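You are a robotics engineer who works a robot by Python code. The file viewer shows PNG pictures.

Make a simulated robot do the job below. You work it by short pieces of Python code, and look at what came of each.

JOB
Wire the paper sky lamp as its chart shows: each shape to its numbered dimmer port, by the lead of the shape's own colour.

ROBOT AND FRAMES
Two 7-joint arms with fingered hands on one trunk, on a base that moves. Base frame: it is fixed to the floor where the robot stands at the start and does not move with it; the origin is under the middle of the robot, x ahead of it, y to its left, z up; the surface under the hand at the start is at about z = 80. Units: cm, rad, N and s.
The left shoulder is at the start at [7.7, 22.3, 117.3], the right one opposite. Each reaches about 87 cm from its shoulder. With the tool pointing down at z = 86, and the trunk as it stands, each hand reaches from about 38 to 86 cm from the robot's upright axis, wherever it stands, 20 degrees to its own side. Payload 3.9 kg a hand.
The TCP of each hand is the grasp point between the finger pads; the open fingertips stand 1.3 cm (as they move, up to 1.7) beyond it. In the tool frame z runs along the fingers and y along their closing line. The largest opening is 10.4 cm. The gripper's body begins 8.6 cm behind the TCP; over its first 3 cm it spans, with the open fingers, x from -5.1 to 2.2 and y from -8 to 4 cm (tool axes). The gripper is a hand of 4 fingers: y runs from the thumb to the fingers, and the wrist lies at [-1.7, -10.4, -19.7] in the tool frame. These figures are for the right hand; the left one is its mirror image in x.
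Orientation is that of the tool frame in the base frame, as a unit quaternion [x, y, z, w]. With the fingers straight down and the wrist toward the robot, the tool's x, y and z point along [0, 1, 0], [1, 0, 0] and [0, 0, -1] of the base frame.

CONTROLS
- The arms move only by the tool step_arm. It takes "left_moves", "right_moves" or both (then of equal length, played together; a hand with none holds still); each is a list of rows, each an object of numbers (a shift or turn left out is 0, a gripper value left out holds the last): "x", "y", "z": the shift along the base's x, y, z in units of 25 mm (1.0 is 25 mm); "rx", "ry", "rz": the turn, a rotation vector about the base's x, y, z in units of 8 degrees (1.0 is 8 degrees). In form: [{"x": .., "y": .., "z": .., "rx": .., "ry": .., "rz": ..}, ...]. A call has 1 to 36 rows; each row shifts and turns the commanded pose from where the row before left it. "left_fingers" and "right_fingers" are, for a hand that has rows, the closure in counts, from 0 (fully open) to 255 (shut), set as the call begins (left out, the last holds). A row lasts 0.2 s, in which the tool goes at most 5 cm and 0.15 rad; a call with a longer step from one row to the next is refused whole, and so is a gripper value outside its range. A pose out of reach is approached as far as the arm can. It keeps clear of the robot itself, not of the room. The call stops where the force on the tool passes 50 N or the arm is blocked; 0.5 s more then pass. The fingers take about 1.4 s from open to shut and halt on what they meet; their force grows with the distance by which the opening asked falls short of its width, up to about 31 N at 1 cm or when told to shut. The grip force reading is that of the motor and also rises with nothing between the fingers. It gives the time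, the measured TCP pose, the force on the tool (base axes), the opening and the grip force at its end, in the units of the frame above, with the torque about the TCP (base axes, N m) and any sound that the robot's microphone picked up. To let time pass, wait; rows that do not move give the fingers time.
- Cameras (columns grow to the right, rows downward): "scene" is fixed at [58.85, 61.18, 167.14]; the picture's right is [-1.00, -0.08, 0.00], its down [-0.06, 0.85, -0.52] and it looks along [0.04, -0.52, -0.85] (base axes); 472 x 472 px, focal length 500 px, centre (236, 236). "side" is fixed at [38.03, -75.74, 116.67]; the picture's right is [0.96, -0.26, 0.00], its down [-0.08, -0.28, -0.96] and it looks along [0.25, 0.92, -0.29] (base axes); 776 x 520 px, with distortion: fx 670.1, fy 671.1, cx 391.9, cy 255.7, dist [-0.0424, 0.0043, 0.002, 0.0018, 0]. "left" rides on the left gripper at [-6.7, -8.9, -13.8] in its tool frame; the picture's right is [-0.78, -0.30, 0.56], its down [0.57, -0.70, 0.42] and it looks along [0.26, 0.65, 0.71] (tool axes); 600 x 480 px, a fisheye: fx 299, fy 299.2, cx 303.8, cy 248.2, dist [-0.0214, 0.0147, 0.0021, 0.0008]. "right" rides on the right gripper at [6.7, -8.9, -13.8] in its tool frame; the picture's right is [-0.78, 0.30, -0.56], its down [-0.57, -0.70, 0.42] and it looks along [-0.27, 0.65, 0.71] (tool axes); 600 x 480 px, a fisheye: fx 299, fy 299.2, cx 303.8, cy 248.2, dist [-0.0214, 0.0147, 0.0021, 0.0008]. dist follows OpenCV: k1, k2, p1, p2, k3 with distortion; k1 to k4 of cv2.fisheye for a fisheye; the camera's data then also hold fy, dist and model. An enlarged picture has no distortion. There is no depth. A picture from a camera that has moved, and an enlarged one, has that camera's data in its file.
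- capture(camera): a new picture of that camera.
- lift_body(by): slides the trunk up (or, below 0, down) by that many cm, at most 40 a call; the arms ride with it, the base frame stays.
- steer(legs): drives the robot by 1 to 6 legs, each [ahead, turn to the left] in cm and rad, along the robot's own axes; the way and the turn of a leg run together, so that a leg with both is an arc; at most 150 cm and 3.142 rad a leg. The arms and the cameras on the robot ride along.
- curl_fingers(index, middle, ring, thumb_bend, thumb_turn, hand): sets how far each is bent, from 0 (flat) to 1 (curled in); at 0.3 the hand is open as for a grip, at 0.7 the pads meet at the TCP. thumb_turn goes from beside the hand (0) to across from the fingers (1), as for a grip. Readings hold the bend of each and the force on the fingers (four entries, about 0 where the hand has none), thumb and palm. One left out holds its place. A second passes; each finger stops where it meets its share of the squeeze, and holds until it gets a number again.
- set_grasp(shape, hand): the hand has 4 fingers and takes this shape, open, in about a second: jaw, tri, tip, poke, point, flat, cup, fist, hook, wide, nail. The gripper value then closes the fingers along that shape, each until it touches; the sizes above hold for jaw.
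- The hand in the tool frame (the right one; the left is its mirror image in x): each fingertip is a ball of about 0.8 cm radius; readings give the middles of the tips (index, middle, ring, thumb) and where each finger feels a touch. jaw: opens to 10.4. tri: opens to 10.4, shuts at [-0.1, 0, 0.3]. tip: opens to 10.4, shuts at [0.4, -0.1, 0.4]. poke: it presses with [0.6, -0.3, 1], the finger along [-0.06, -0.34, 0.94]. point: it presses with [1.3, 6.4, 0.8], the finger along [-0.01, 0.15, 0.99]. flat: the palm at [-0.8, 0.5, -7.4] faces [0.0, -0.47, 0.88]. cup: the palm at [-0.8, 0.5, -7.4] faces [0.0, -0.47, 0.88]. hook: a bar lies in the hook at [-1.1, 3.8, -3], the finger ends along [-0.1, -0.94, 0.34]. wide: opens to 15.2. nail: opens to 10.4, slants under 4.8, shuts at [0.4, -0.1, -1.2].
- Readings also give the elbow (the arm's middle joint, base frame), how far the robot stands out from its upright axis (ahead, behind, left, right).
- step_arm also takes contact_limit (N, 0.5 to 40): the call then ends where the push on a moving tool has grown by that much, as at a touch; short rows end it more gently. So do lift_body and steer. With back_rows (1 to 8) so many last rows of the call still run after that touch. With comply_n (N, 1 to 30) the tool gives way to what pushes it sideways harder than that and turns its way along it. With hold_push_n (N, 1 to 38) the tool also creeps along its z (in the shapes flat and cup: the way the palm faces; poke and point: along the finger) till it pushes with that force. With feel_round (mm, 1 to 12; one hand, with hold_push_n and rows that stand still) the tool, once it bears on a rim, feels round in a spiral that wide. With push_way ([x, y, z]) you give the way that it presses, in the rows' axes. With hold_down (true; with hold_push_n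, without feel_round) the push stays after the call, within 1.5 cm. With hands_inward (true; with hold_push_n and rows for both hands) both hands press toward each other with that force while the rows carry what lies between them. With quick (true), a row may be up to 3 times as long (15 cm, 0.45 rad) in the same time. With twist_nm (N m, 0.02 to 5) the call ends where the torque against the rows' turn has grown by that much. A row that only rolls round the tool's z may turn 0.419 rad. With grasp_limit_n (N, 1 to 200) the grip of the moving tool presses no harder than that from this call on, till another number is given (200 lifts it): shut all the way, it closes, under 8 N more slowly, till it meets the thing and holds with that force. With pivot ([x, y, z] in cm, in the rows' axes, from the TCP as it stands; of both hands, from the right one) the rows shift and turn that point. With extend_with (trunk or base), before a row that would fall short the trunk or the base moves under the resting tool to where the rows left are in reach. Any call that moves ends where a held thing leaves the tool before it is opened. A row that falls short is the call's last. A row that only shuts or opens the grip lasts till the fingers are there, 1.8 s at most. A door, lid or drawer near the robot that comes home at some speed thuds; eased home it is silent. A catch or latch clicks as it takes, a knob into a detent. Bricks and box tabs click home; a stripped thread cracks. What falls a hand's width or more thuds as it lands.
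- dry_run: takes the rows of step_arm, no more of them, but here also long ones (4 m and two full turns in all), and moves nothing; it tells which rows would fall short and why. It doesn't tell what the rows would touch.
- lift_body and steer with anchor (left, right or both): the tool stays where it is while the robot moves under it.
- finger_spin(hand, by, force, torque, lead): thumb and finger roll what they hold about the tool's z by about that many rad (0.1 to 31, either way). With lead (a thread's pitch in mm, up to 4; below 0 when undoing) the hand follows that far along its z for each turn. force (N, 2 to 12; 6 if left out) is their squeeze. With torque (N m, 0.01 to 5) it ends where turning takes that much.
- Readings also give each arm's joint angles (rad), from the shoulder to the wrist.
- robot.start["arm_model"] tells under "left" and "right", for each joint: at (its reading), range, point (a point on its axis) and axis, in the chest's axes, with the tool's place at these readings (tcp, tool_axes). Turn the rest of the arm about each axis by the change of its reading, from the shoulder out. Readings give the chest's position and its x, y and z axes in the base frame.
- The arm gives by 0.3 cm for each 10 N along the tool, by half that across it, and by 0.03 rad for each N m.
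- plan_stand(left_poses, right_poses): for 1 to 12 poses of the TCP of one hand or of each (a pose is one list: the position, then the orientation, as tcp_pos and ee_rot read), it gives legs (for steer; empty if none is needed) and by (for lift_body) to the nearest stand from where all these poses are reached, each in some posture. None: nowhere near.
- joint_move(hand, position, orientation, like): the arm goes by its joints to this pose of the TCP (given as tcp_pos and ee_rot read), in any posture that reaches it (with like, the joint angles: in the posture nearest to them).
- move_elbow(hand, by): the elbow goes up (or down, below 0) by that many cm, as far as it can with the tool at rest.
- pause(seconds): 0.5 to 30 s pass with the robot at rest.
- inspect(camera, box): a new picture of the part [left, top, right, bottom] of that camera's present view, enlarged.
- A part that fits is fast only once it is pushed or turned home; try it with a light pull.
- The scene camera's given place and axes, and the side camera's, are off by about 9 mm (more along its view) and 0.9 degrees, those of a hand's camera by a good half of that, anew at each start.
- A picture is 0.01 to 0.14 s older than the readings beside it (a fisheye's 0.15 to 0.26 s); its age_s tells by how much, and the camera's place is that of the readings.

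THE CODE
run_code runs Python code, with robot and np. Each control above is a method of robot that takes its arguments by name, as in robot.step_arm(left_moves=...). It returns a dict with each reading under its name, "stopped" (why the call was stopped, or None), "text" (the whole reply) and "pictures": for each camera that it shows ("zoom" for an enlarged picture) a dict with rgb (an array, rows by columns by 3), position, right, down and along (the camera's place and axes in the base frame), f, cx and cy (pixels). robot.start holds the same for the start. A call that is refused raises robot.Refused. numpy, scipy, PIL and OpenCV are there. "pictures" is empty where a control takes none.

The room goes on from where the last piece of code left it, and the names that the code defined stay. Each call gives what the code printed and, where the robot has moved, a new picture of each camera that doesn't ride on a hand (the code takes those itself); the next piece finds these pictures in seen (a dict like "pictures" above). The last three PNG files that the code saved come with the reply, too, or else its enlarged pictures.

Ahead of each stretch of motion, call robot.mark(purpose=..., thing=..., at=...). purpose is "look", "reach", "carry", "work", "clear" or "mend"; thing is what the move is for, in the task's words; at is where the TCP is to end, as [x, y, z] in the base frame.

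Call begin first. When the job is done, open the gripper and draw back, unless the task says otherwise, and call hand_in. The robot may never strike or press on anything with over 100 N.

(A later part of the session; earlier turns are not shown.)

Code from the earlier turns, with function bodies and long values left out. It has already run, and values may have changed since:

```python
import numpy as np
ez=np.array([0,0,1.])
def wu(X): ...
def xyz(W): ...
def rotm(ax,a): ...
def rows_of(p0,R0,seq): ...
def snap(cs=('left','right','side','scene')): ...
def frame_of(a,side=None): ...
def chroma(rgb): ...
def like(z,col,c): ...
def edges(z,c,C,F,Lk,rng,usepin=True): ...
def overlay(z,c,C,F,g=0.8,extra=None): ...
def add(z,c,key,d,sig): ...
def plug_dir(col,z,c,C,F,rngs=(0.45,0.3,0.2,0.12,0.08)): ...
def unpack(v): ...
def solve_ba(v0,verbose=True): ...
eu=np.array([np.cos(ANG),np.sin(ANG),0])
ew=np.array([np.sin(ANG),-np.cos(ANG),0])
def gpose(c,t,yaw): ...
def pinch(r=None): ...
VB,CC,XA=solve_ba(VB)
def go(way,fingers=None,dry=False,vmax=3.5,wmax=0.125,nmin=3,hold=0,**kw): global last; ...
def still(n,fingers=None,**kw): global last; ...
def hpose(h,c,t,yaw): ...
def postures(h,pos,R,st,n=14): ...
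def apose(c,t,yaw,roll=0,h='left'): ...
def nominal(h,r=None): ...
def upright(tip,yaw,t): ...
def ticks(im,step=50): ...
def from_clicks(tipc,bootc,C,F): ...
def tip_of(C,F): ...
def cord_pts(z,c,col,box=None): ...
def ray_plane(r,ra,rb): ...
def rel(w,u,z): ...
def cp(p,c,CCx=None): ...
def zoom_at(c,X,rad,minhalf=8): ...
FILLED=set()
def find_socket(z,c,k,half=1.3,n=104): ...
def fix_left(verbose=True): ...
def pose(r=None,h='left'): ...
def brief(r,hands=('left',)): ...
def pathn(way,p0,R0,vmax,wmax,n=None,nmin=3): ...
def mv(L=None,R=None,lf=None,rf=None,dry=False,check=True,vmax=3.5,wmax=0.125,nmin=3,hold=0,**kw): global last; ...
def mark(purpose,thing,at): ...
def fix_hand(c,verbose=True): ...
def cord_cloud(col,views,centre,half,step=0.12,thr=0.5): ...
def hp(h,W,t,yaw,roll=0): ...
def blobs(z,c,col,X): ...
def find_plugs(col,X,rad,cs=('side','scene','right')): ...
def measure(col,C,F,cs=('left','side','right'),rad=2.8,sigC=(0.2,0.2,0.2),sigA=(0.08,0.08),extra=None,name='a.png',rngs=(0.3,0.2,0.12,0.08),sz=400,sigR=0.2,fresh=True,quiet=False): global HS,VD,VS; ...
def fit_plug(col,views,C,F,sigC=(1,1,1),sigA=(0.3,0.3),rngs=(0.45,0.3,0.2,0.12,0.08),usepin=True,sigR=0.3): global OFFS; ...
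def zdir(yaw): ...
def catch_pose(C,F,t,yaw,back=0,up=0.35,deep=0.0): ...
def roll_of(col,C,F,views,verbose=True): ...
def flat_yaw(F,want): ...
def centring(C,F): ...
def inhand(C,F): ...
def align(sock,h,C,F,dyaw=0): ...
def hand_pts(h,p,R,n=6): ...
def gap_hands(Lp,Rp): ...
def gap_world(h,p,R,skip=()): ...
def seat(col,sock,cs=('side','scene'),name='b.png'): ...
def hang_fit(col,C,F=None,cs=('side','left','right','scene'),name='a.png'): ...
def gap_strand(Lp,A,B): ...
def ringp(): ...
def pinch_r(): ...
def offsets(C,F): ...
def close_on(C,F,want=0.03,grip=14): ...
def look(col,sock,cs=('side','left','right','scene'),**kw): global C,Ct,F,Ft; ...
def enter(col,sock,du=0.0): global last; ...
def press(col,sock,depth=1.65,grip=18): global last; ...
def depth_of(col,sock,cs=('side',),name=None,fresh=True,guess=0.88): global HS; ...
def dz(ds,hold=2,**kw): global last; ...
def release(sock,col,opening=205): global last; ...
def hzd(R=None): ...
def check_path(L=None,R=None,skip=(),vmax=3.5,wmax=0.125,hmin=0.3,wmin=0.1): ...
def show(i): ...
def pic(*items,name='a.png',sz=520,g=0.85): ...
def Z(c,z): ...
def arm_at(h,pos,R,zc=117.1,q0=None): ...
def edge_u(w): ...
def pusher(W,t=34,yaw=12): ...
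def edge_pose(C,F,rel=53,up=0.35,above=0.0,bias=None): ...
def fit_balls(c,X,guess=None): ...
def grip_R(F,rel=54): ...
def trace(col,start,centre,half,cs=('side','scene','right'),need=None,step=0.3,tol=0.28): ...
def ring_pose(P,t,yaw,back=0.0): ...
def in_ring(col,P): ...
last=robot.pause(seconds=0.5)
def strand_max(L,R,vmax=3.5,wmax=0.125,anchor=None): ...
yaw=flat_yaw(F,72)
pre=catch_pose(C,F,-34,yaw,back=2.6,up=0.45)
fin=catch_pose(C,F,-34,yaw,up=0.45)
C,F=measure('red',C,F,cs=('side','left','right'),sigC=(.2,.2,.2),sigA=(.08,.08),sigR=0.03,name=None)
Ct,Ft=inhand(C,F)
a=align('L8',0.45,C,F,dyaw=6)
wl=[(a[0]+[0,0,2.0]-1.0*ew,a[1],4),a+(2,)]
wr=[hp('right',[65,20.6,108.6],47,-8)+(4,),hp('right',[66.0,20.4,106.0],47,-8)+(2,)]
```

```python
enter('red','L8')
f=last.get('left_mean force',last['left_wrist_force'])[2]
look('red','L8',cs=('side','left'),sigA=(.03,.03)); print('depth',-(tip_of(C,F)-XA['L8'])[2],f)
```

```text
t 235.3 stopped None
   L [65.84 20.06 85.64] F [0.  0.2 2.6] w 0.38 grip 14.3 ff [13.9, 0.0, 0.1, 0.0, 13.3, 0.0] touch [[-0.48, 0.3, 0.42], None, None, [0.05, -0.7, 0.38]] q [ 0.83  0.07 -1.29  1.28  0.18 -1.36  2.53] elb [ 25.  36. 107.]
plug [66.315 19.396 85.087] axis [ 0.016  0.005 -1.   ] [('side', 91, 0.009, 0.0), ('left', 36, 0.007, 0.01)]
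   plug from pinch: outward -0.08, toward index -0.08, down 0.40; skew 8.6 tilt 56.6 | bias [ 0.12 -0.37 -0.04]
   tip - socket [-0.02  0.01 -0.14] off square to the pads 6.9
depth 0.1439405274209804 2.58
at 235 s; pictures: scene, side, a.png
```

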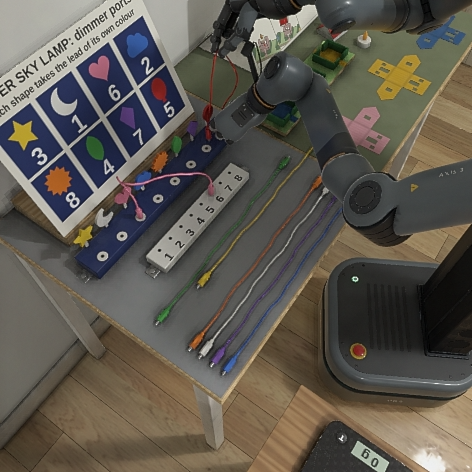

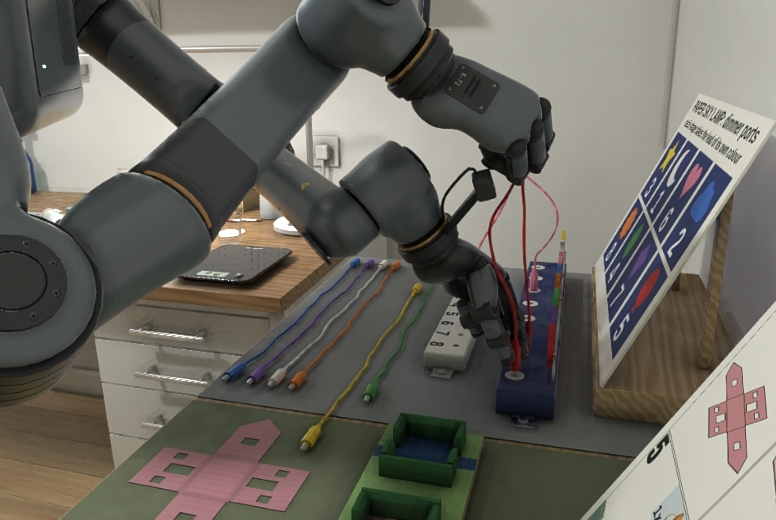

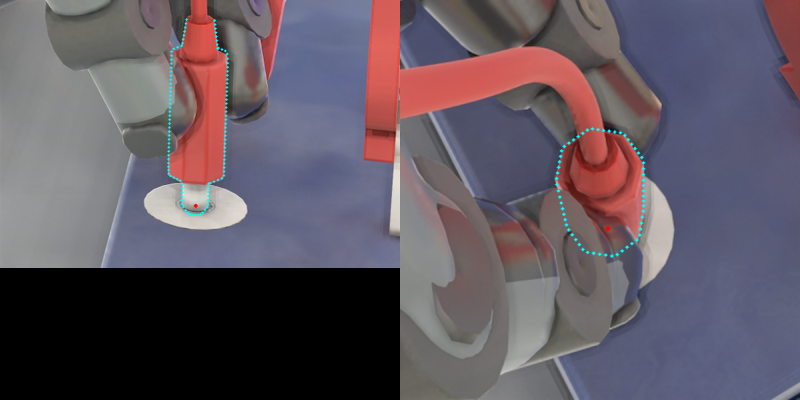

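```python
f=dz([-0.2,-0.4],hold=1)
d=depth_of('red','L8',guess=0.35); print(f,d)
if d>0.24:
    p,R=pose(); C,F=p+R@Ct,R@Ft; C=C+[0,0,-d-(tip_of(C,F)-XA['L8'])[2]]
    ok=press('red','L8',depth=1.65-f/14*0.6); print(ok,depth_of('red','L8',name='a.png'))
```

```text
t 236.1 stopped None
   L [65.81 20.   85.38] F [0.2 0.5 6.1] w 0.38 grip 13.8 ff [14.6, 0.1, 0.1, 0.0, 14.1, 0.0] touch [[-0.44, 0.34, 0.4], None, None, [-0.02, -0.68, 0.31]] q [ 0.83  0.06 -1.29  1.26  0.18 -1.35  2.53] elb [ 25.  36. 107.]
6.1 0.38
t 237.7 stopped None
   L [65.91 19.87 84.74] F [-0.6  0.6 11.6] w 0.38 grip 18.3 ff [20.1, 0.1, 0.0, 0.0, 19.3, 0.0] touch [[-0.52, 0.3, 0.33], None, None, [0.11, -0.68, 0.19]] q [ 0.82  0.06 -1.29  1.24  0.17 -1.33  2.54] elb [ 25.  35. 107.]
   > heard: snap
True 0.93
at 238 s; pictures: scene, side, a.png
```

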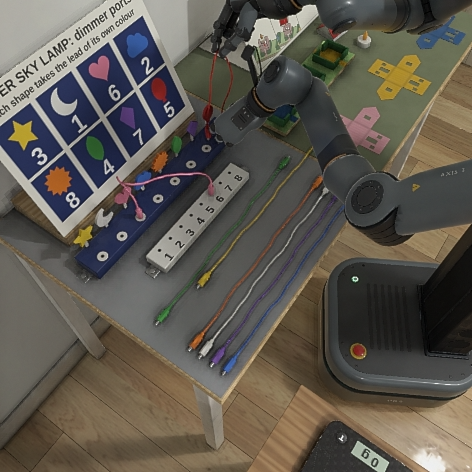

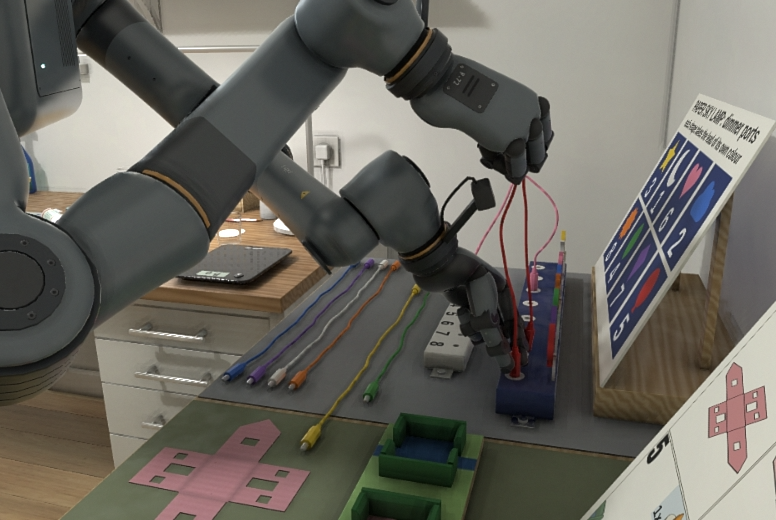

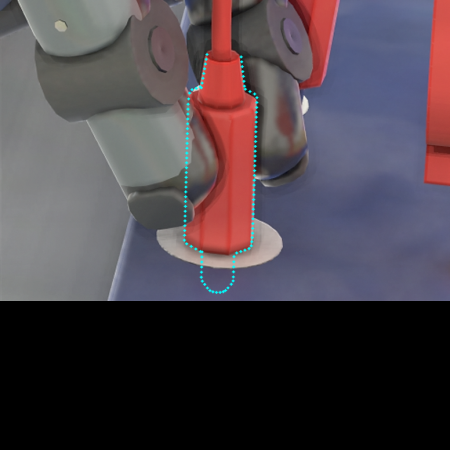

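```python
FILLED.add('L8')
for W in ([62,23.5,105.2],[62,25,104.8]):
  for t,yaw in ((47,-8),(30,0),(20,10),(10,20),(30,25)):
    Rp=hp('right',W,t,yaw); A=xyz(W)+rotm(ez,np.radians(yaw))@xyz([0.6,1.4,-20.1])
    g=[gap_hands(catch_pose(A,frame_of(-ez,eu),-34,y,up=0.45),Rp)[0] for y in (50,65,80)]
    r=robot.dry_run(right_moves=rows_of(*pose(None,'right'),[Rp]))
    print(W,t,yaw,g,'every row' in r['text'],round(np.linalg.norm(xyz(W)-XA['L8']-[0,0,3.4]),1),np.round(arm_at('right',*Rp,126.1)[:2],2))
```

```text
[62, 23.5, 105.2] 47 -8 [1.3, 0.4, -0.2] True 19.7 [0.25 4.  ]
[62, 23.5, 105.2] 30 0 [3.0, 2.1, 1.7] True 19.7 [0.25 6.  ]
[62, 23.5, 105.2] 20 10 [3.2, 3.3, 2.8] True 19.7 [0.27 6.  ]
[62, 23.5, 105.2] 10 20 [3.2, 3.2, 3.4] True 19.7 [0.29 6.  ]
[62, 23.5, 105.2] 30 25 [3.3, 3.2, 2.6] True 19.7 [0.26 4.  ]
[62, 25, 104.8] 47 -8 [1.3, 0.4, -0.2] True 19.7 [0.3 4. ]
[62, 25, 104.8] 30 0 [3.0, 2.1, 1.7] True 19.7 [0.26 6.  ]
[62, 25, 104.8] 20 10 [3.2, 3.3, 2.8] True 19.7 [0.27 6.  ]
[62, 25, 104.8] 10 20 [3.2, 3.2, 3.4] True 19.7 [0.29 6.  ]
[62, 25, 104.8] 30 25 [3.3, 3.2, 2.6] True 19.7 [0.29 4.  ]
at 238 s; pictures: scene, side
```

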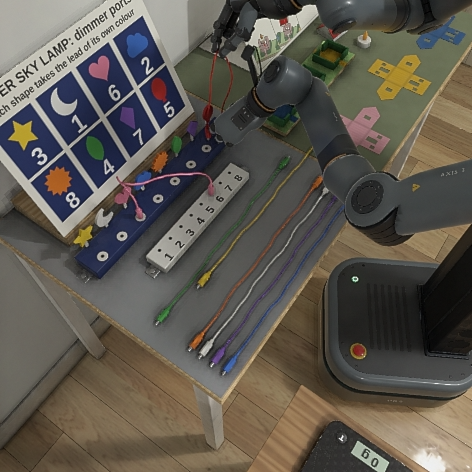

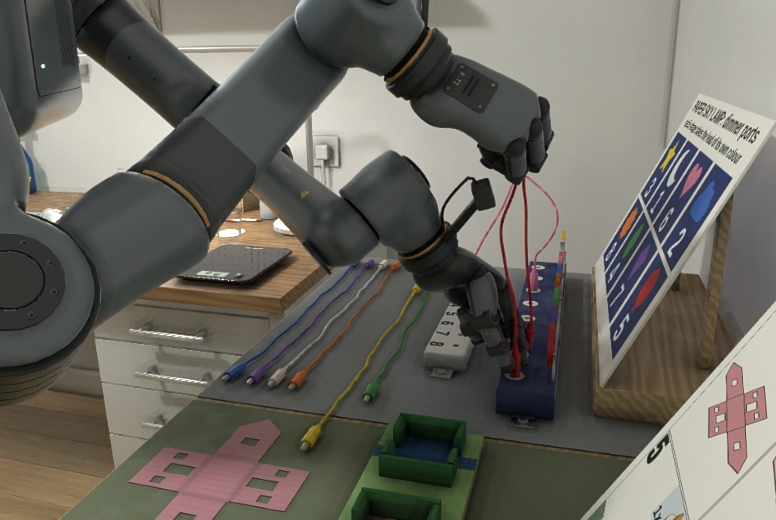

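```python
release('L8','red')
p,R=pose(); Ae=xyz([62.4,24.7,85.0]); pre=catch_pose(Ae,frame_of(-ez,eu),-34,66,back=3.2,up=0.6)
wl=[(p-2.6*hzd()+[0,0,0.6],R,3),pre+(4,)]
wr=[hp('right',[65.6,20.8,106.0],46,-4)+(3,),hp('right',[63.8,22.2,105.8],42,10)+(2,),hp('right',[62.4,23.2,105.1],36,22)+(2,)]
ok=check_path(L=wl,R=wr,skip=('L8',),hmin=0.0); strand_max(wl,wr,anchor='L8')
assert ok
mark('reach','red lead, second plug',pre[0]+3.2*zdir(66))
mv(L=wl,R=wr,lf=200,hold=3)
snap(); fix_hand('right',False); fix_hand('left',False)
cands=find_plugs('red',Ae,3.5,cs=('side','right','left')); print([(wu(P).round(2),n) for P,n in cands])
C,F=hang_fit('red',min(cands,key=lambda c:np.linalg.norm(c[0]-Ae))[0],cs=('side','left','right')); print(flat_yaw(F,70),depth_of('red','L8'))
```

```text
t 238.8 stopped None
   L [65.82 19.91 84.97] F [ 0.3 -0.9  0.2] w 1.86 grip 0.1 ff [0.1, 0.1, 0.0, 0.0, 0.0, 0.0] touch None q [ 0.84  0.07 -1.3   1.26  0.19 -1.34  2.54] elb [ 25.  36. 107.]
   gaps: hands (0.6, 'cam', 'ring2', 0) {'left': (0.94, 'lamp', 'index3', 0), 'right': (14.54, 'chart', 'index1', 0)} of 18
   strand [19.5 19.6 19.7 19.7 19.8 19.8 19.7 19.6 19.6]
t 241.6 stopped None
   L [58.92 26.28 85.89] F [ 0.1  0.2 -0.1] w 2.14 grip 0.0 ff [0.1, 0.1, 0.0, 0.0, 0.1, 0.0] touch None q [ 0.7   0.34 -1.35  1.62 -0.01 -1.47  2.61] elb [ 19.  42. 105.]
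   R [ 62.4   22.7  105.44] F [ 0.1  0.  -0. ] w 0.5 grip 3.6 ff [0.0, 0.0, 0.1, 0.1, 0.0, 0.1] touch None q [ 0.31  0.74 -0.44  2.27  0.51 -1.37  1.53] elb [ 45. -20. 106.]
[(array([65.41, 23.94, 84.51]), 3), (array([64.98, 23.74, 85.61]), 2)]
plug [65.128 23.756 85.151] axis [ 0.027 -0.238 -0.971] [('side', 115, 0.012, 0.03), ('left', 82, 0.007, 0.04), ('right', 47, 0.008, 0.03)]
roll [('side', 0.0, 0.87, 0.333), ('left', 44.9, 0.89, 0.254), ('right', 2.2, 0.73, 0.018)] -> turn 0.0
66.66891752554473 0.93
at 242 s; pictures: scene, side, a.png
```

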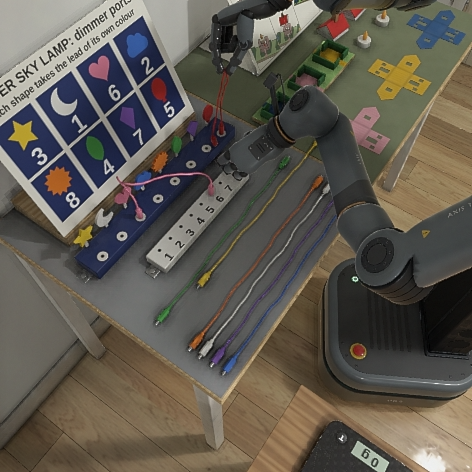

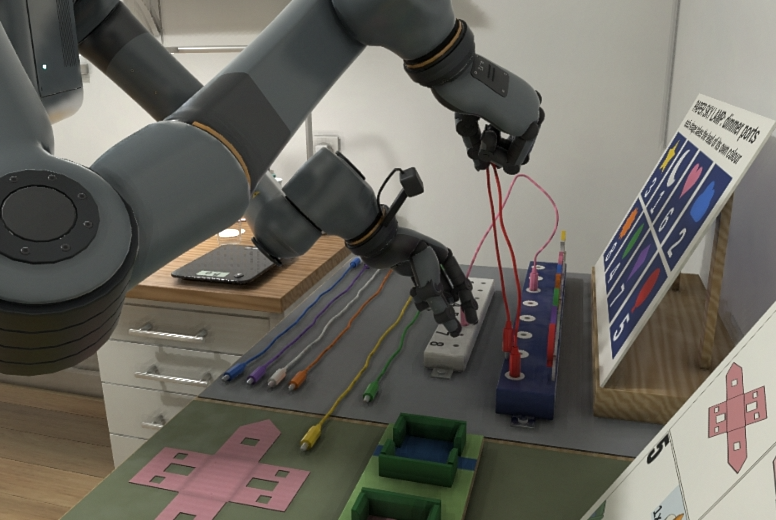

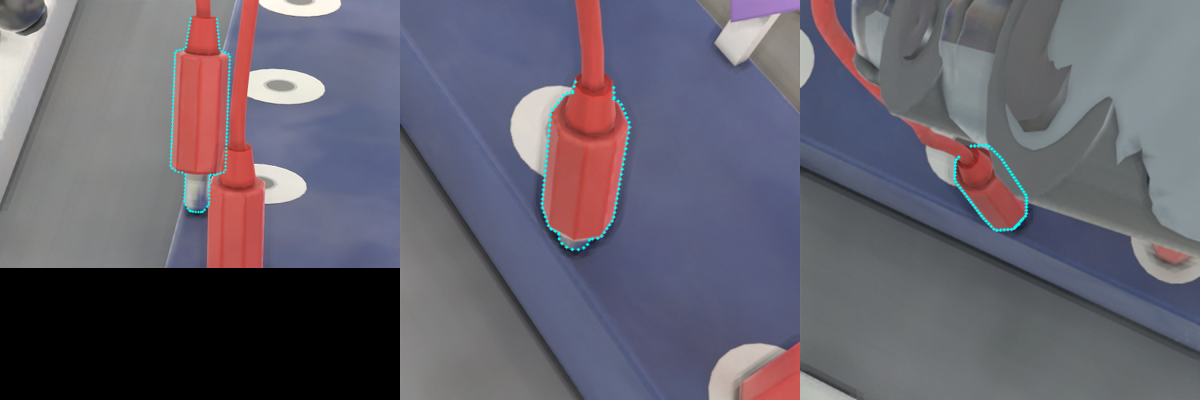

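```python
def part(F,k):
    """the plug's frame with only the share k of its lean"""
    a=F[:,0]; ax=np.cross(a,-ez); return rotm(ax,np.arctan2(np.linalg.norm(ax),-a[2])*(1-k))@F
for k in (0,0.3,0.6,1):
  for yaw in (66.7,):
    g=catch_pose(C,part(F,k),-35,yaw,up=0.4)
    for W,t,y in ((wu(pinch_r()),36,22),([64.5,23.5,105.3],30,25)):
        print(k,np.round(W,1),gap_hands(g,hp('right',W,t,y)),gap_world('left',*g))
```

```text
0 [ 62.2  23.2 105.4] (1.8, 'cam', 'ring2') [(1.8, 'lamp', 'thumb3'), (2.15, 'L8', 'thumb3'), (2.4, 'L8', 'thumb3')]
0 [ 64.5  23.5 105.3] (3.7, 'cam', 'ring2') [(1.8, 'lamp', 'thumb3'), (2.15, 'L8', 'thumb3'), (2.4, 'L8', 'thumb3')]
0.3 [ 62.2  23.2 105.4] (1.3, 'cam', 'ring2') [(1.8, 'lamp', 'index3'), (2.18, 'L8', 'thumb3'), (2.43, 'L8', 'thumb3')]
0.3 [ 64.5  23.5 105.3] (2.8, 'cam', 'thumb3') [(1.8, 'lamp', 'index3'), (2.18, 'L8', 'thumb3'), (2.43, 'L8', 'thumb3')]
0.6 [ 62.2  23.2 105.4] (0.9, 'cam', 'thumb3') [(1.72, 'lamp', 'index3'), (2.22, 'L8', 'thumb3'), (2.47, 'L8', 'thumb3')]
0.6 [ 64.5  23.5 105.3] (1.8, 'cam', 'thumb3') [(1.72, 'lamp', 'index3'), (2.22, 'L8', 'thumb3'), (2.47, 'L8', 'thumb3')]
1 [ 62.2  23.2 105.4] (-0.6, 'cam', 'thumb3') [(1.6, 'lamp', 'index3'), (2.29, 'L8', 'thumb3'), (2.37, 'dimmer', 'ring1')]
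1 [ 64.5  23.5 105.3] (0.7, 'cam', 'thumb3') [(1.6, 'lamp', 'index3'), (2.29, 'L8', 'thumb3'), (2.37, 'dimmer', 'ring1')]
at 242 s; pictures: none, as the robot has not moved
```

```python
Fk=part(F,0.4); fin=catch_pose(C,Fk,-35,66.7,up=0.4); pre=catch_pose(C,Fk,-35,66.7,up=0.4,back=2.4)
assert check_path(L=[pre,fin])
mark('reach','red lead, second plug',fin[0])
mv(L=[pre,fin],vmax=2.0,hold=2)
C,F=measure('red',C,F,cs=('side','left','right'),sigC=(.2,.2,.2),sigA=(.08,.08),sigR=0.03); centring(C,F); brief(last,('right',))
```

```text
gaps: hands (1.2, 'cam', 'ring2', 7) {'left': (1.74, 'lamp', 'index3', 5)} of 8
t 243.3 stopped None
   L [64.81 24.05 85.59] F [-0.5 -0.  -0. ] w 2.14 grip 0.1 ff [0.0, 0.1, 0.0, 0.1, 0.0, 0.0] touch None q [ 0.77  0.19 -1.3   1.39  0.07 -1.33  2.63] elb [ 22.  39. 106.]
   off left [ 0.235  0.03  -0.13 ]
plug [65.064 23.787 85.149] axis [ 0.026 -0.231 -0.973] [('side', 86, 0.007, 0.03), ('left', 59, 0.01, 0.07), ('right', 45, 0.015, 0.06)]
   plug from pinch: outward -0.20, toward index -0.04, down 0.25; skew -6.8 tilt 58.1 | bias [-0.06 -0.1  -0.1 ]
t 243.3 stopped None
   R [ 62.4   22.7  105.44] F [ 0.5 -0.2  0. ] w 0.5 grip 3.6 ff [0.0, 0.0, 0.0, 0.0, 0.0, 0.0] touch None q [ 0.31  0.74 -0.44  2.27  0.51 -1.37  1.53] elb [ 45. -20. 106.]
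at 243 s; pictures: scene, side, a.png
```

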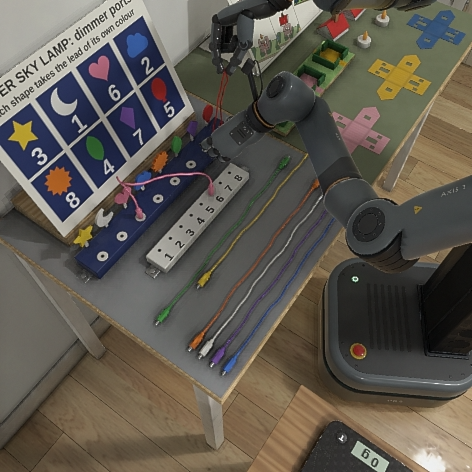

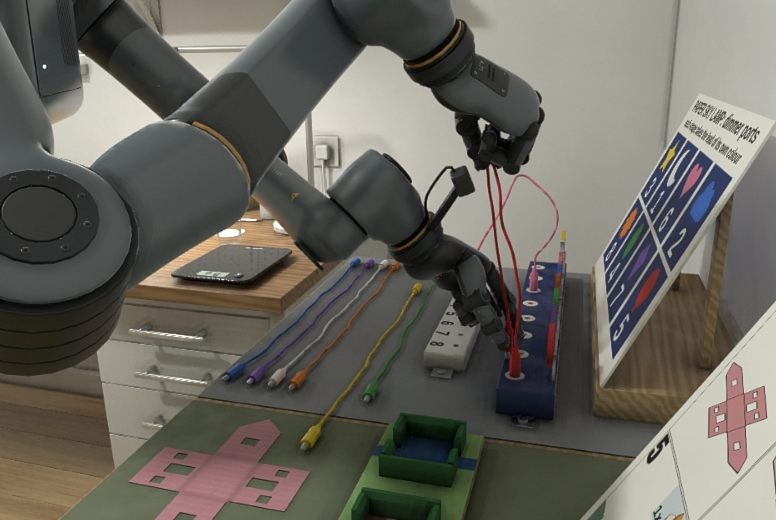

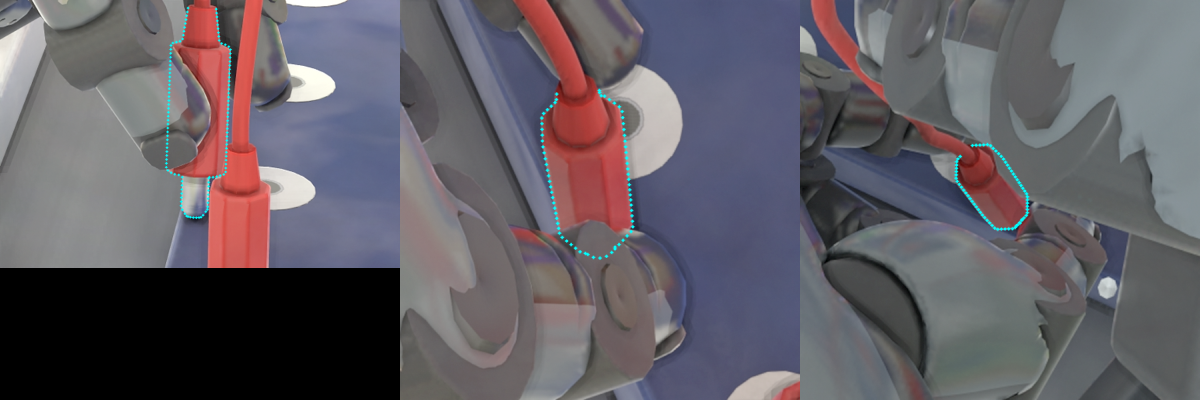

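```python
def close_on(C,F,want=0.03,grip=14,up=0.42):
    do,dy,da,ow,y,a=offsets(C,F); p,R=pose()
    mv(L=[(p+(do-want)*ow+dy*y+(da-up)*a,R)],lf=255,grasp_limit_n=grip,nmin=2,hold=2,check=False)
    return C
close_on(C,F)
C,F=measure('red',C,F,cs=('side','left','right'),sigC=(.2,.2,.2),sigA=(.2,.2),sigR=0.03,rngs=(0.4,0.3,0.2,0.12,0.08)); centring(C,F); Ct,Ft=inhand(C,F)
```

```text
t 245.2 stopped None
   L [64.37 24.17 85.86] F [ 0.2  0.1 -0. ] w 0.62 grip 14.0 ff [12.6, 0.0, 0.0, 0.0, 12.9, 0.0] touch [[-0.47, 0.45, 0.25], None, None, [0.02, -0.49, 0.27]] q [ 0.76  0.2  -1.3   1.41  0.07 -1.34  2.63] elb [ 22.  39. 106.]
plug [64.716 24.043 85.326] axis [ 0.095 -0.085 -0.992] [('side', 85, 0.01, 0.02), ('left', 34, 0.005, 0.01), ('right', 34, 0.008, 0.01)]
   plug from pinch: outward -0.49, toward index 0.14, down 0.30; skew 2.6 tilt 58.9 | bias [ 0.21 -0.22 -0.1 ]
at 245 s; pictures: scene, side, a.png
```

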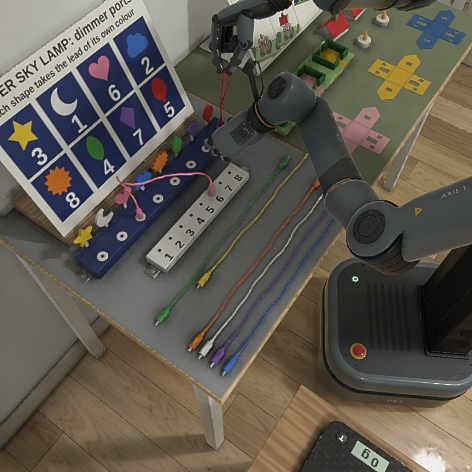

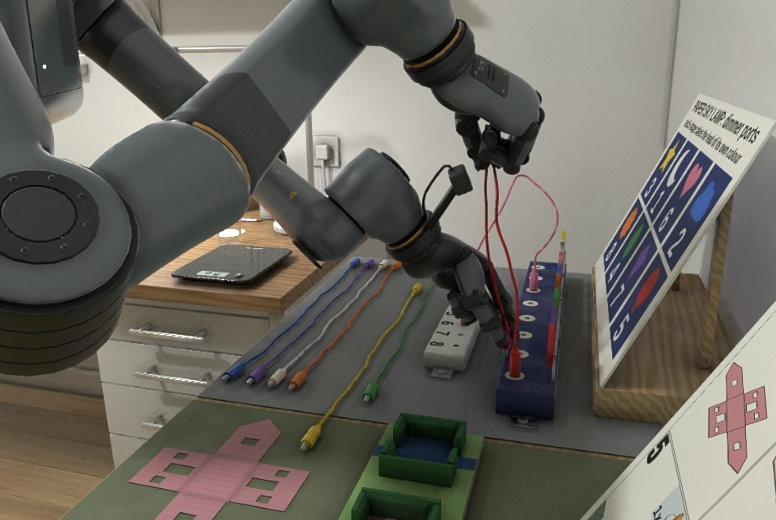

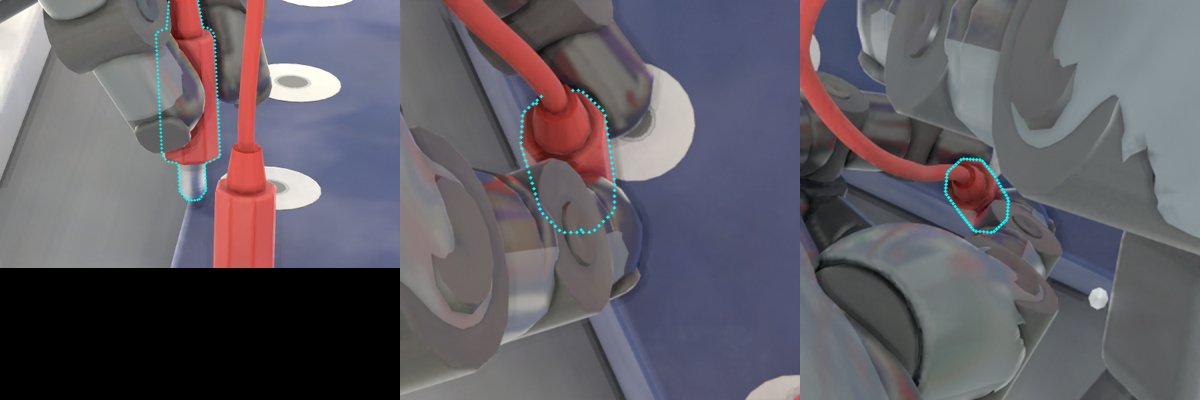

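```python
last=robot.pause(seconds=1.0); brief(last); print(last['left_fingertips'])
C,F=measure('red',C,F,cs=('side','left','right'),sigC=(.1,.1,.1),sigA=(.05,.05),sigR=0.03,rngs=(0.2,0.12,0.08)); F=roll_of('red',C,F,VS); print(flat_yaw(F,66)); centring(C,F); Ct,Ft=inhand(C,F)
```

```text
t 246.2 stopped None
   L [64.38 24.16 85.86] F [-0.   0.1  0.2] w 0.54 grip 14.0 ff [13.5, 0.0, 0.0, 0.1, 13.7, 0.0] touch [[-0.55, 0.54, 0.24], None, None, [0.0, -0.52, 0.29]] q [ 0.76  0.2  -1.3   1.41  0.07 -1.34  2.63] elb [ 22.  39. 106.]
[[-0.77, 0.97, 0.43], [1.09, -0.16, -5.71], [3.0, -0.54, -6.39], [0.18, -0.94, 0.29]]
plug [64.756 24.011 85.328] axis [ 0.086 -0.103 -0.991] [('side', 88, 0.009, 0.02), ('left', 36, 0.004, 0.02), ('right', 41, 0.01, 0.01)]
roll [('side', 44.5, 0.98, 0.065), ('left', 22.5, 0.0, 0.0), ('right', 22.5, 0.0, 0.0)] -> turn -0.5
62.60174042319619
   plug from pinch: outward -0.44, toward index 0.12, down 0.31; skew 1.4 tilt 58.9 | bias [ 0.21 -0.21 -0.1 ]
at 246 s; pictures: scene, side, a.png
```

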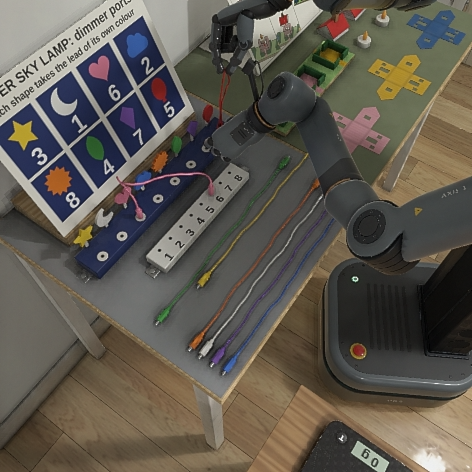

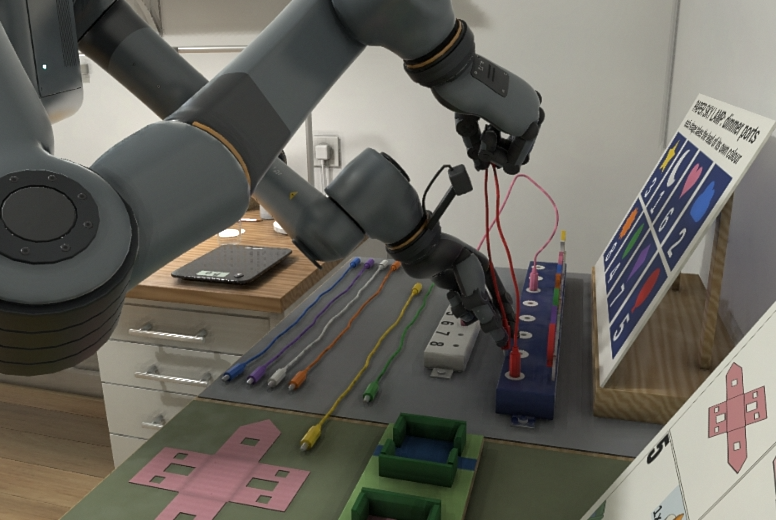

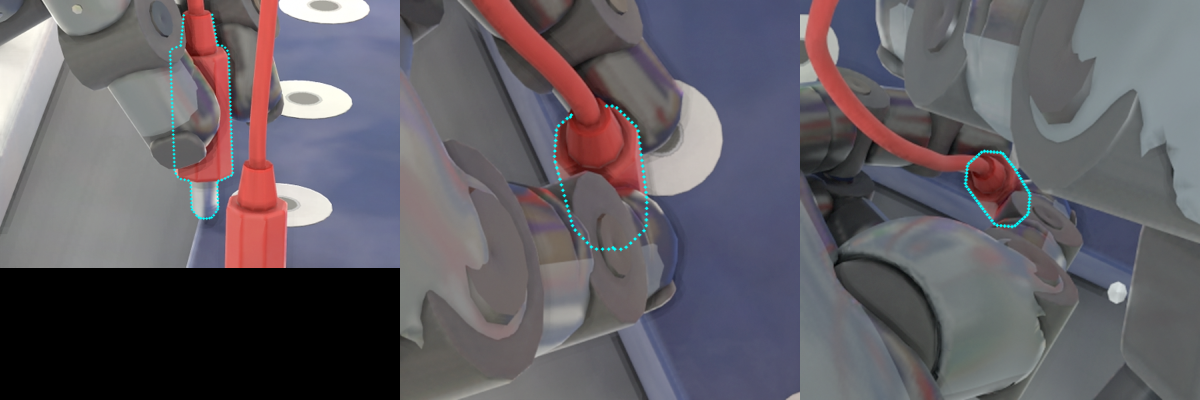

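```python
pr,Rr=pose(None,'right'); up=hp('right',[61,21,113],38,24)
mark('clear','red lead, cord',up[0])
mv(R=[(pr-[0,0,0.15],Rr,3),up+(3,)],rf=110,hold=1,nmin=7); brief(last)
snap()
pic(('side',xyz([63,22,97]),14),('scene',xyz([63,22,98]),14),name='a.png',sz=560)
for y in (55,62,70,80):
    print(y,gap_world('left',*upright(XA['D5']-[0,0,0.92],y,-33)))
```

```text
t 249.0 stopped None
   R [ 61.14  20.6  113.13] F [-0.4 -0.8 -0.6] w 5.83 grip 0.0 ff [0.0, 0.0, 0.0, 0.1, 0.0, 0.1] touch None q [ 0.37  0.78 -0.26  2.38  0.72 -1.53  1.52] elb [ 47. -21. 108.]
t 249.0 stopped None
   L [64.37 24.17 85.86] F [ 0.2 -1.1 -0.9] w 0.5 grip 6.2 ff [7.7, 0.0, 0.0, 0.1, 7.4, 0.0] touch [[-0.46, 0.47, 0.27], None, None, [0.1, -0.49, 0.3]] q [ 0.76  0.2  -1.3   1.41  0.07 -1.34  2.63] elb [ 22.  39. 106.]
55 [(0.77, 'D6', 'thumb3'), (0.9, 'dimmer', 'thumb3'), (1.02, 'D6', 'thumb3')]
62 [(0.67, 'D6', 'thumb3'), (0.9, 'dimmer', 'thumb3'), (0.92, 'D6', 'thumb3')]
70 [(0.58, 'D6', 'thumb3'), (0.83, 'D6', 'thumb3'), (0.9, 'dimmer', 'thumb3')]
80 [(0.42, 'D6', 'thumb3'), (0.64, 'D6', 'thumb2'), (0.9, 'dimmer', 'thumb3')]
at 249 s; pictures: scene, side, a.png
```

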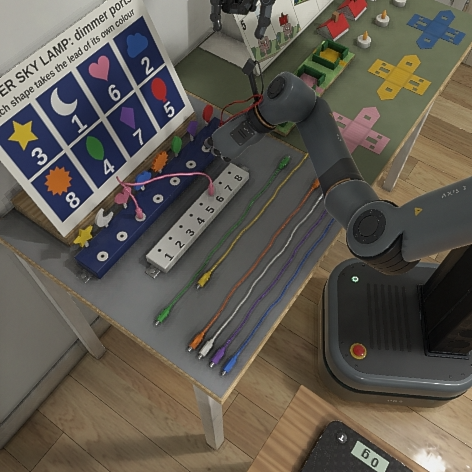

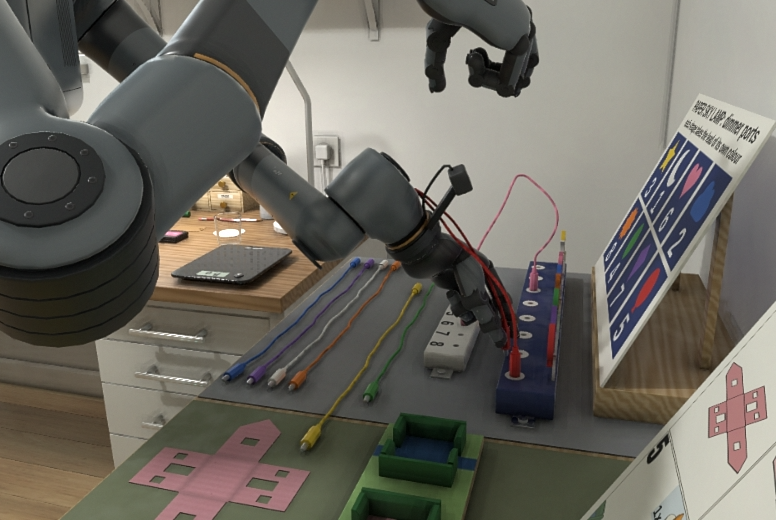

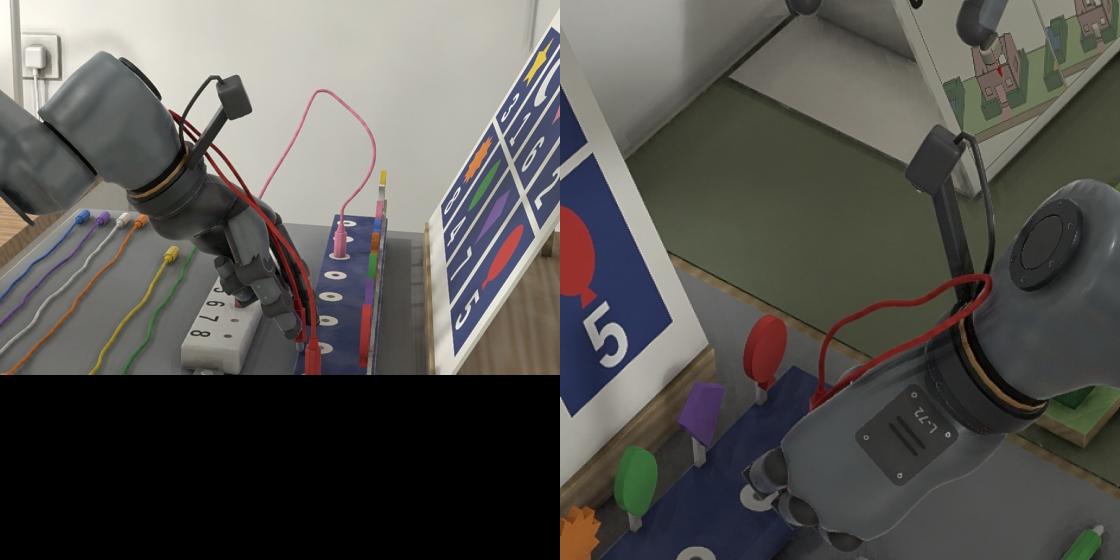

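```python
p,R=pose()
wl=[upright(xyz([62,25,85.2]),64,-33),upright(xyz([56.0,29.5,85.2]),62,-33),upright(xyz([54.8,35.5,84.6]),60,-33),upright(XA['D5']+xyz([-1.2,0.3,1.4]),60,-33),upright(XA['D5']+[0,0,0.5],60,-33)]
assert check_path(L=wl)
mark('carry','red plug to dimmer port 5',wl[-1][0])
mv(L=wl,vmax=2.2,hold=2)
look('red','D5',cs=('side','left','right'),rngs=(0.4,0.3,0.2,0.12,0.08))
pic(('side',xyz([60,28,93]),14),('scene',xyz([60,28,94]),16),name='b.png',sz=560); print(depth_of('red','L8'))
```

```text
gaps: hands (5.4, 'cam', 'thumb3', 4) {'left': (0.81, 'D6', 'thumb3', 17)} of 18
t 252.1 stopped None
   L [58.29 37.41 85.37] F [ 0.1 -0.2 -0.4] w 0.35 grip 8.8 ff [8.7, 0.0, 0.0, 0.1, 8.4, 0.1] touch [[-0.52, 0.42, 0.36], None, None, [0.09, -0.49, 0.32]] q [ 0.69  0.61 -1.26  1.7   0.13 -1.25  2.41] elb [ 14.  48. 108.]
plug [58.636 37.482 84.87 ] axis [ 0.023  0.049 -0.999] [('side', 68, 0.006, 0.01), ('left', 35, 0.013, 0.03), ('right', 24, 0.015, 0.02)]
   plug from pinch: outward -0.48, toward index 0.18, down 0.40; skew 4.4 tilt 58.4 | bias [ 0.21 -0.09  0.02]
   tip - socket [0.06 0.2  0.45] off square to the pads -1.4
0.93
at 252 s; pictures: scene, side, a.png, b.png
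```

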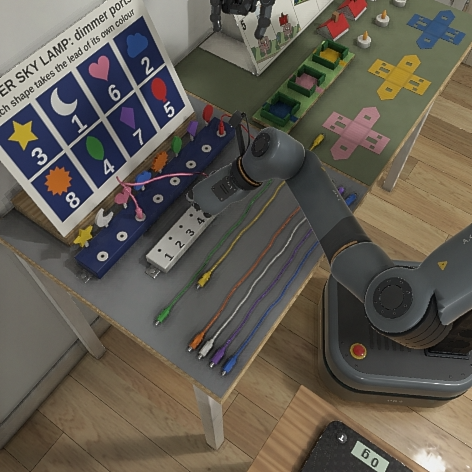

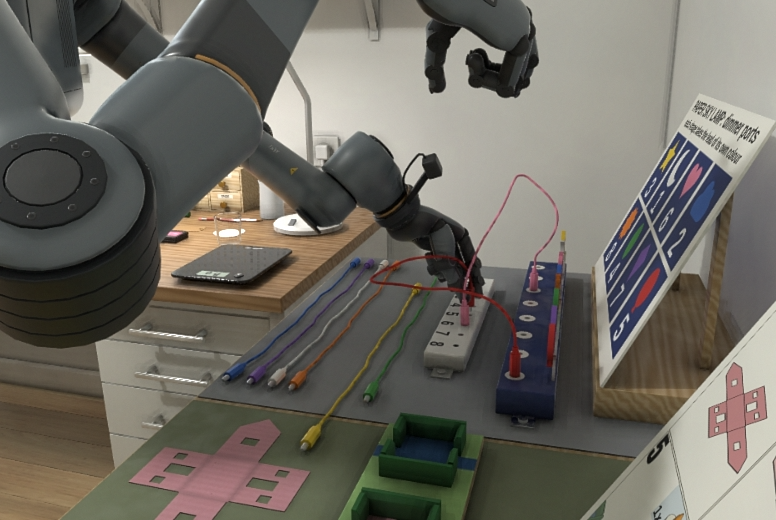

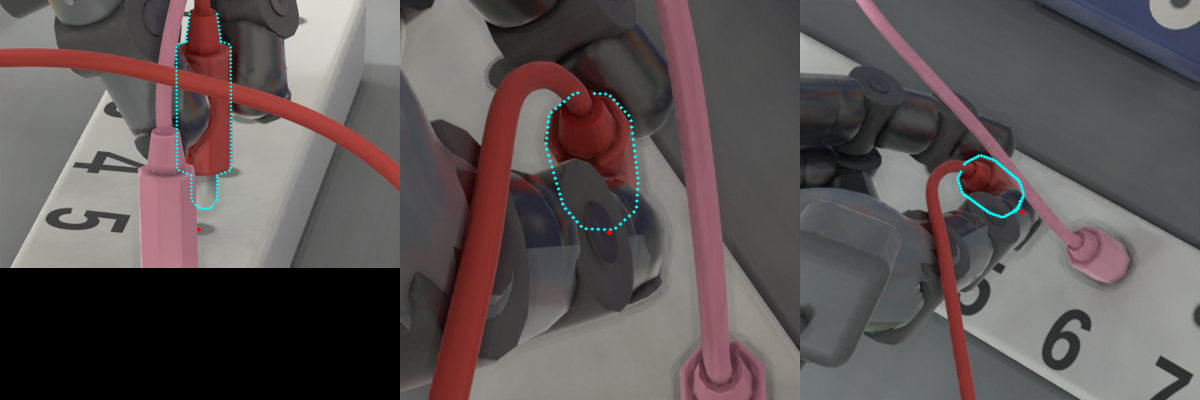

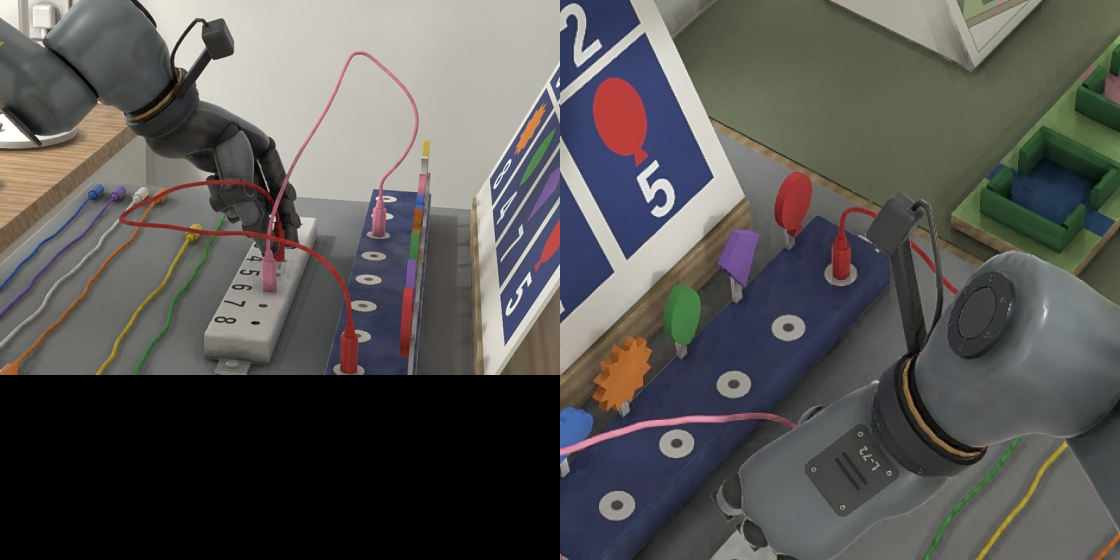

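```python
print(gap_world('left',*align('D5',-0.92,C,F)))
p,R=pose(); last=robot.step_arm(left_moves=[dict(x=0.0)],left_fingers=255,grasp_limit_n=16) if False else last
enter('red','D5')
f=last.get('left_mean force',last['left_wrist_force'])[2]
look('red','D5',cs=('side','left','right'),sigA=(.03,.03)); print('depth',-(tip_of(C,F)-XA['D5'])[2],f)
```

```text
[(0.52, 'D6', 'thumb3'), (0.77, 'D6', 'thumb3'), (0.82, 'dimmer', 'index3')]
t 253.8 stopped None
   L [58.28 37.43 84.68] F [ 0.1 -0.5  1.9] w 0.31 grip 14.5 ff [13.2, 0.0, 0.1, 0.1, 13.7, 0.0] touch [[-0.45, 0.44, 0.26], None, None, [0.16, -0.43, 0.24]] q [ 0.69  0.61 -1.24  1.68  0.19 -1.22  2.39] elb [ 15.  48. 108.]
plug [58.607 37.402 84.258] axis [ 0.006  0.019 -1.   ] [('side', 63, 0.011, 0.02), ('left', 35, 0.013, 0.01), ('right', 19, 0.018, 0.02)]
   plug from pinch: outward -0.50, toward index 0.14, down 0.33; skew 5.7 tilt 58.2 | bias [ 0.24 -0.14  0.03]
   tip - socket [-0.    0.05 -0.16] off square to the pads -1.1
depth 0.16136596479697118 1.92
at 254 s; pictures: scene, side, a.png
```

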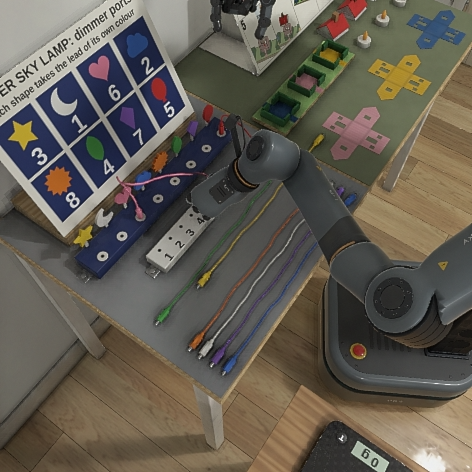

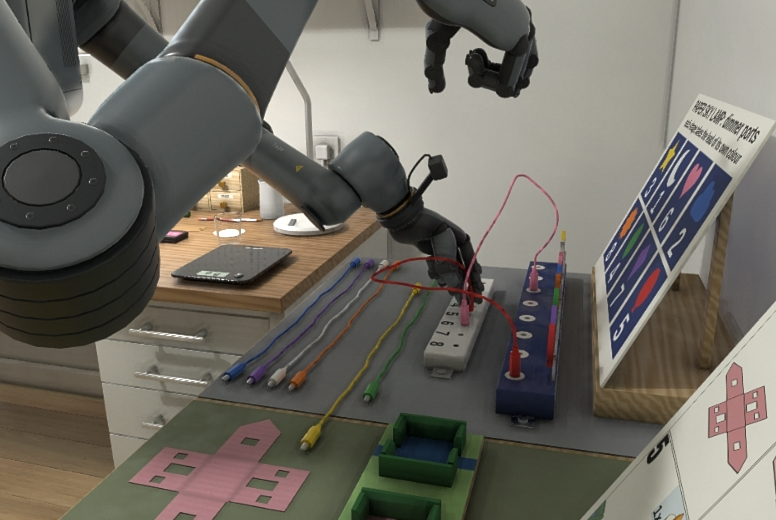

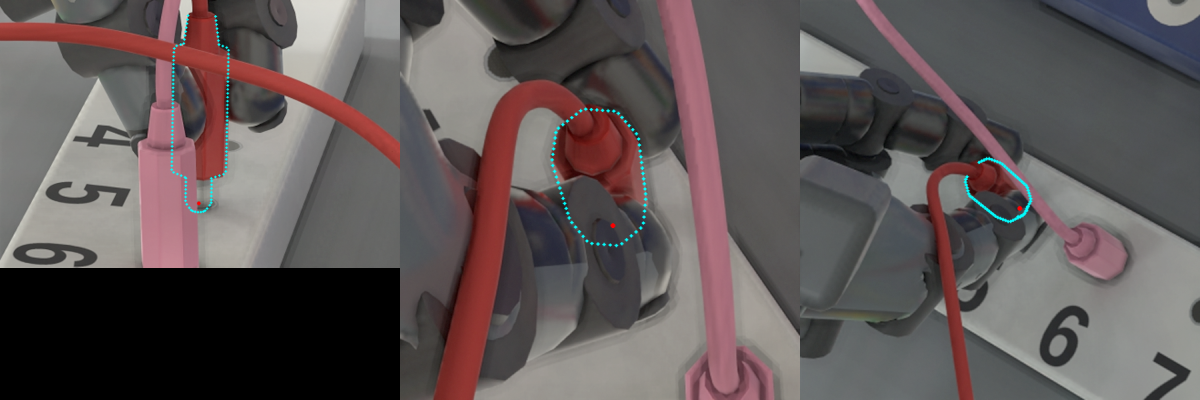

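```python
ok=press('red','D5',depth=1.62); print(ok,depth_of('red','D5',name='a.png',cs=('side','left')),depth_of('red','D5'))
```

```text
t 255.7 stopped None
   L [58.59 37.08 83.79] F [ 3.7 -5.7  7.5] w 0.12 grip 18.5 ff [3.9, 0.0, 0.1, 0.0, 0.0, 0.1] touch [[-0.22, 0.44, -1.27], None, None, None] q [ 0.68  0.59 -1.25  1.64  0.17 -1.19  2.39] elb [ 15.  48. 107.]
False 0.57 0.76
at 256 s; pictures: scene, side, a.png
```

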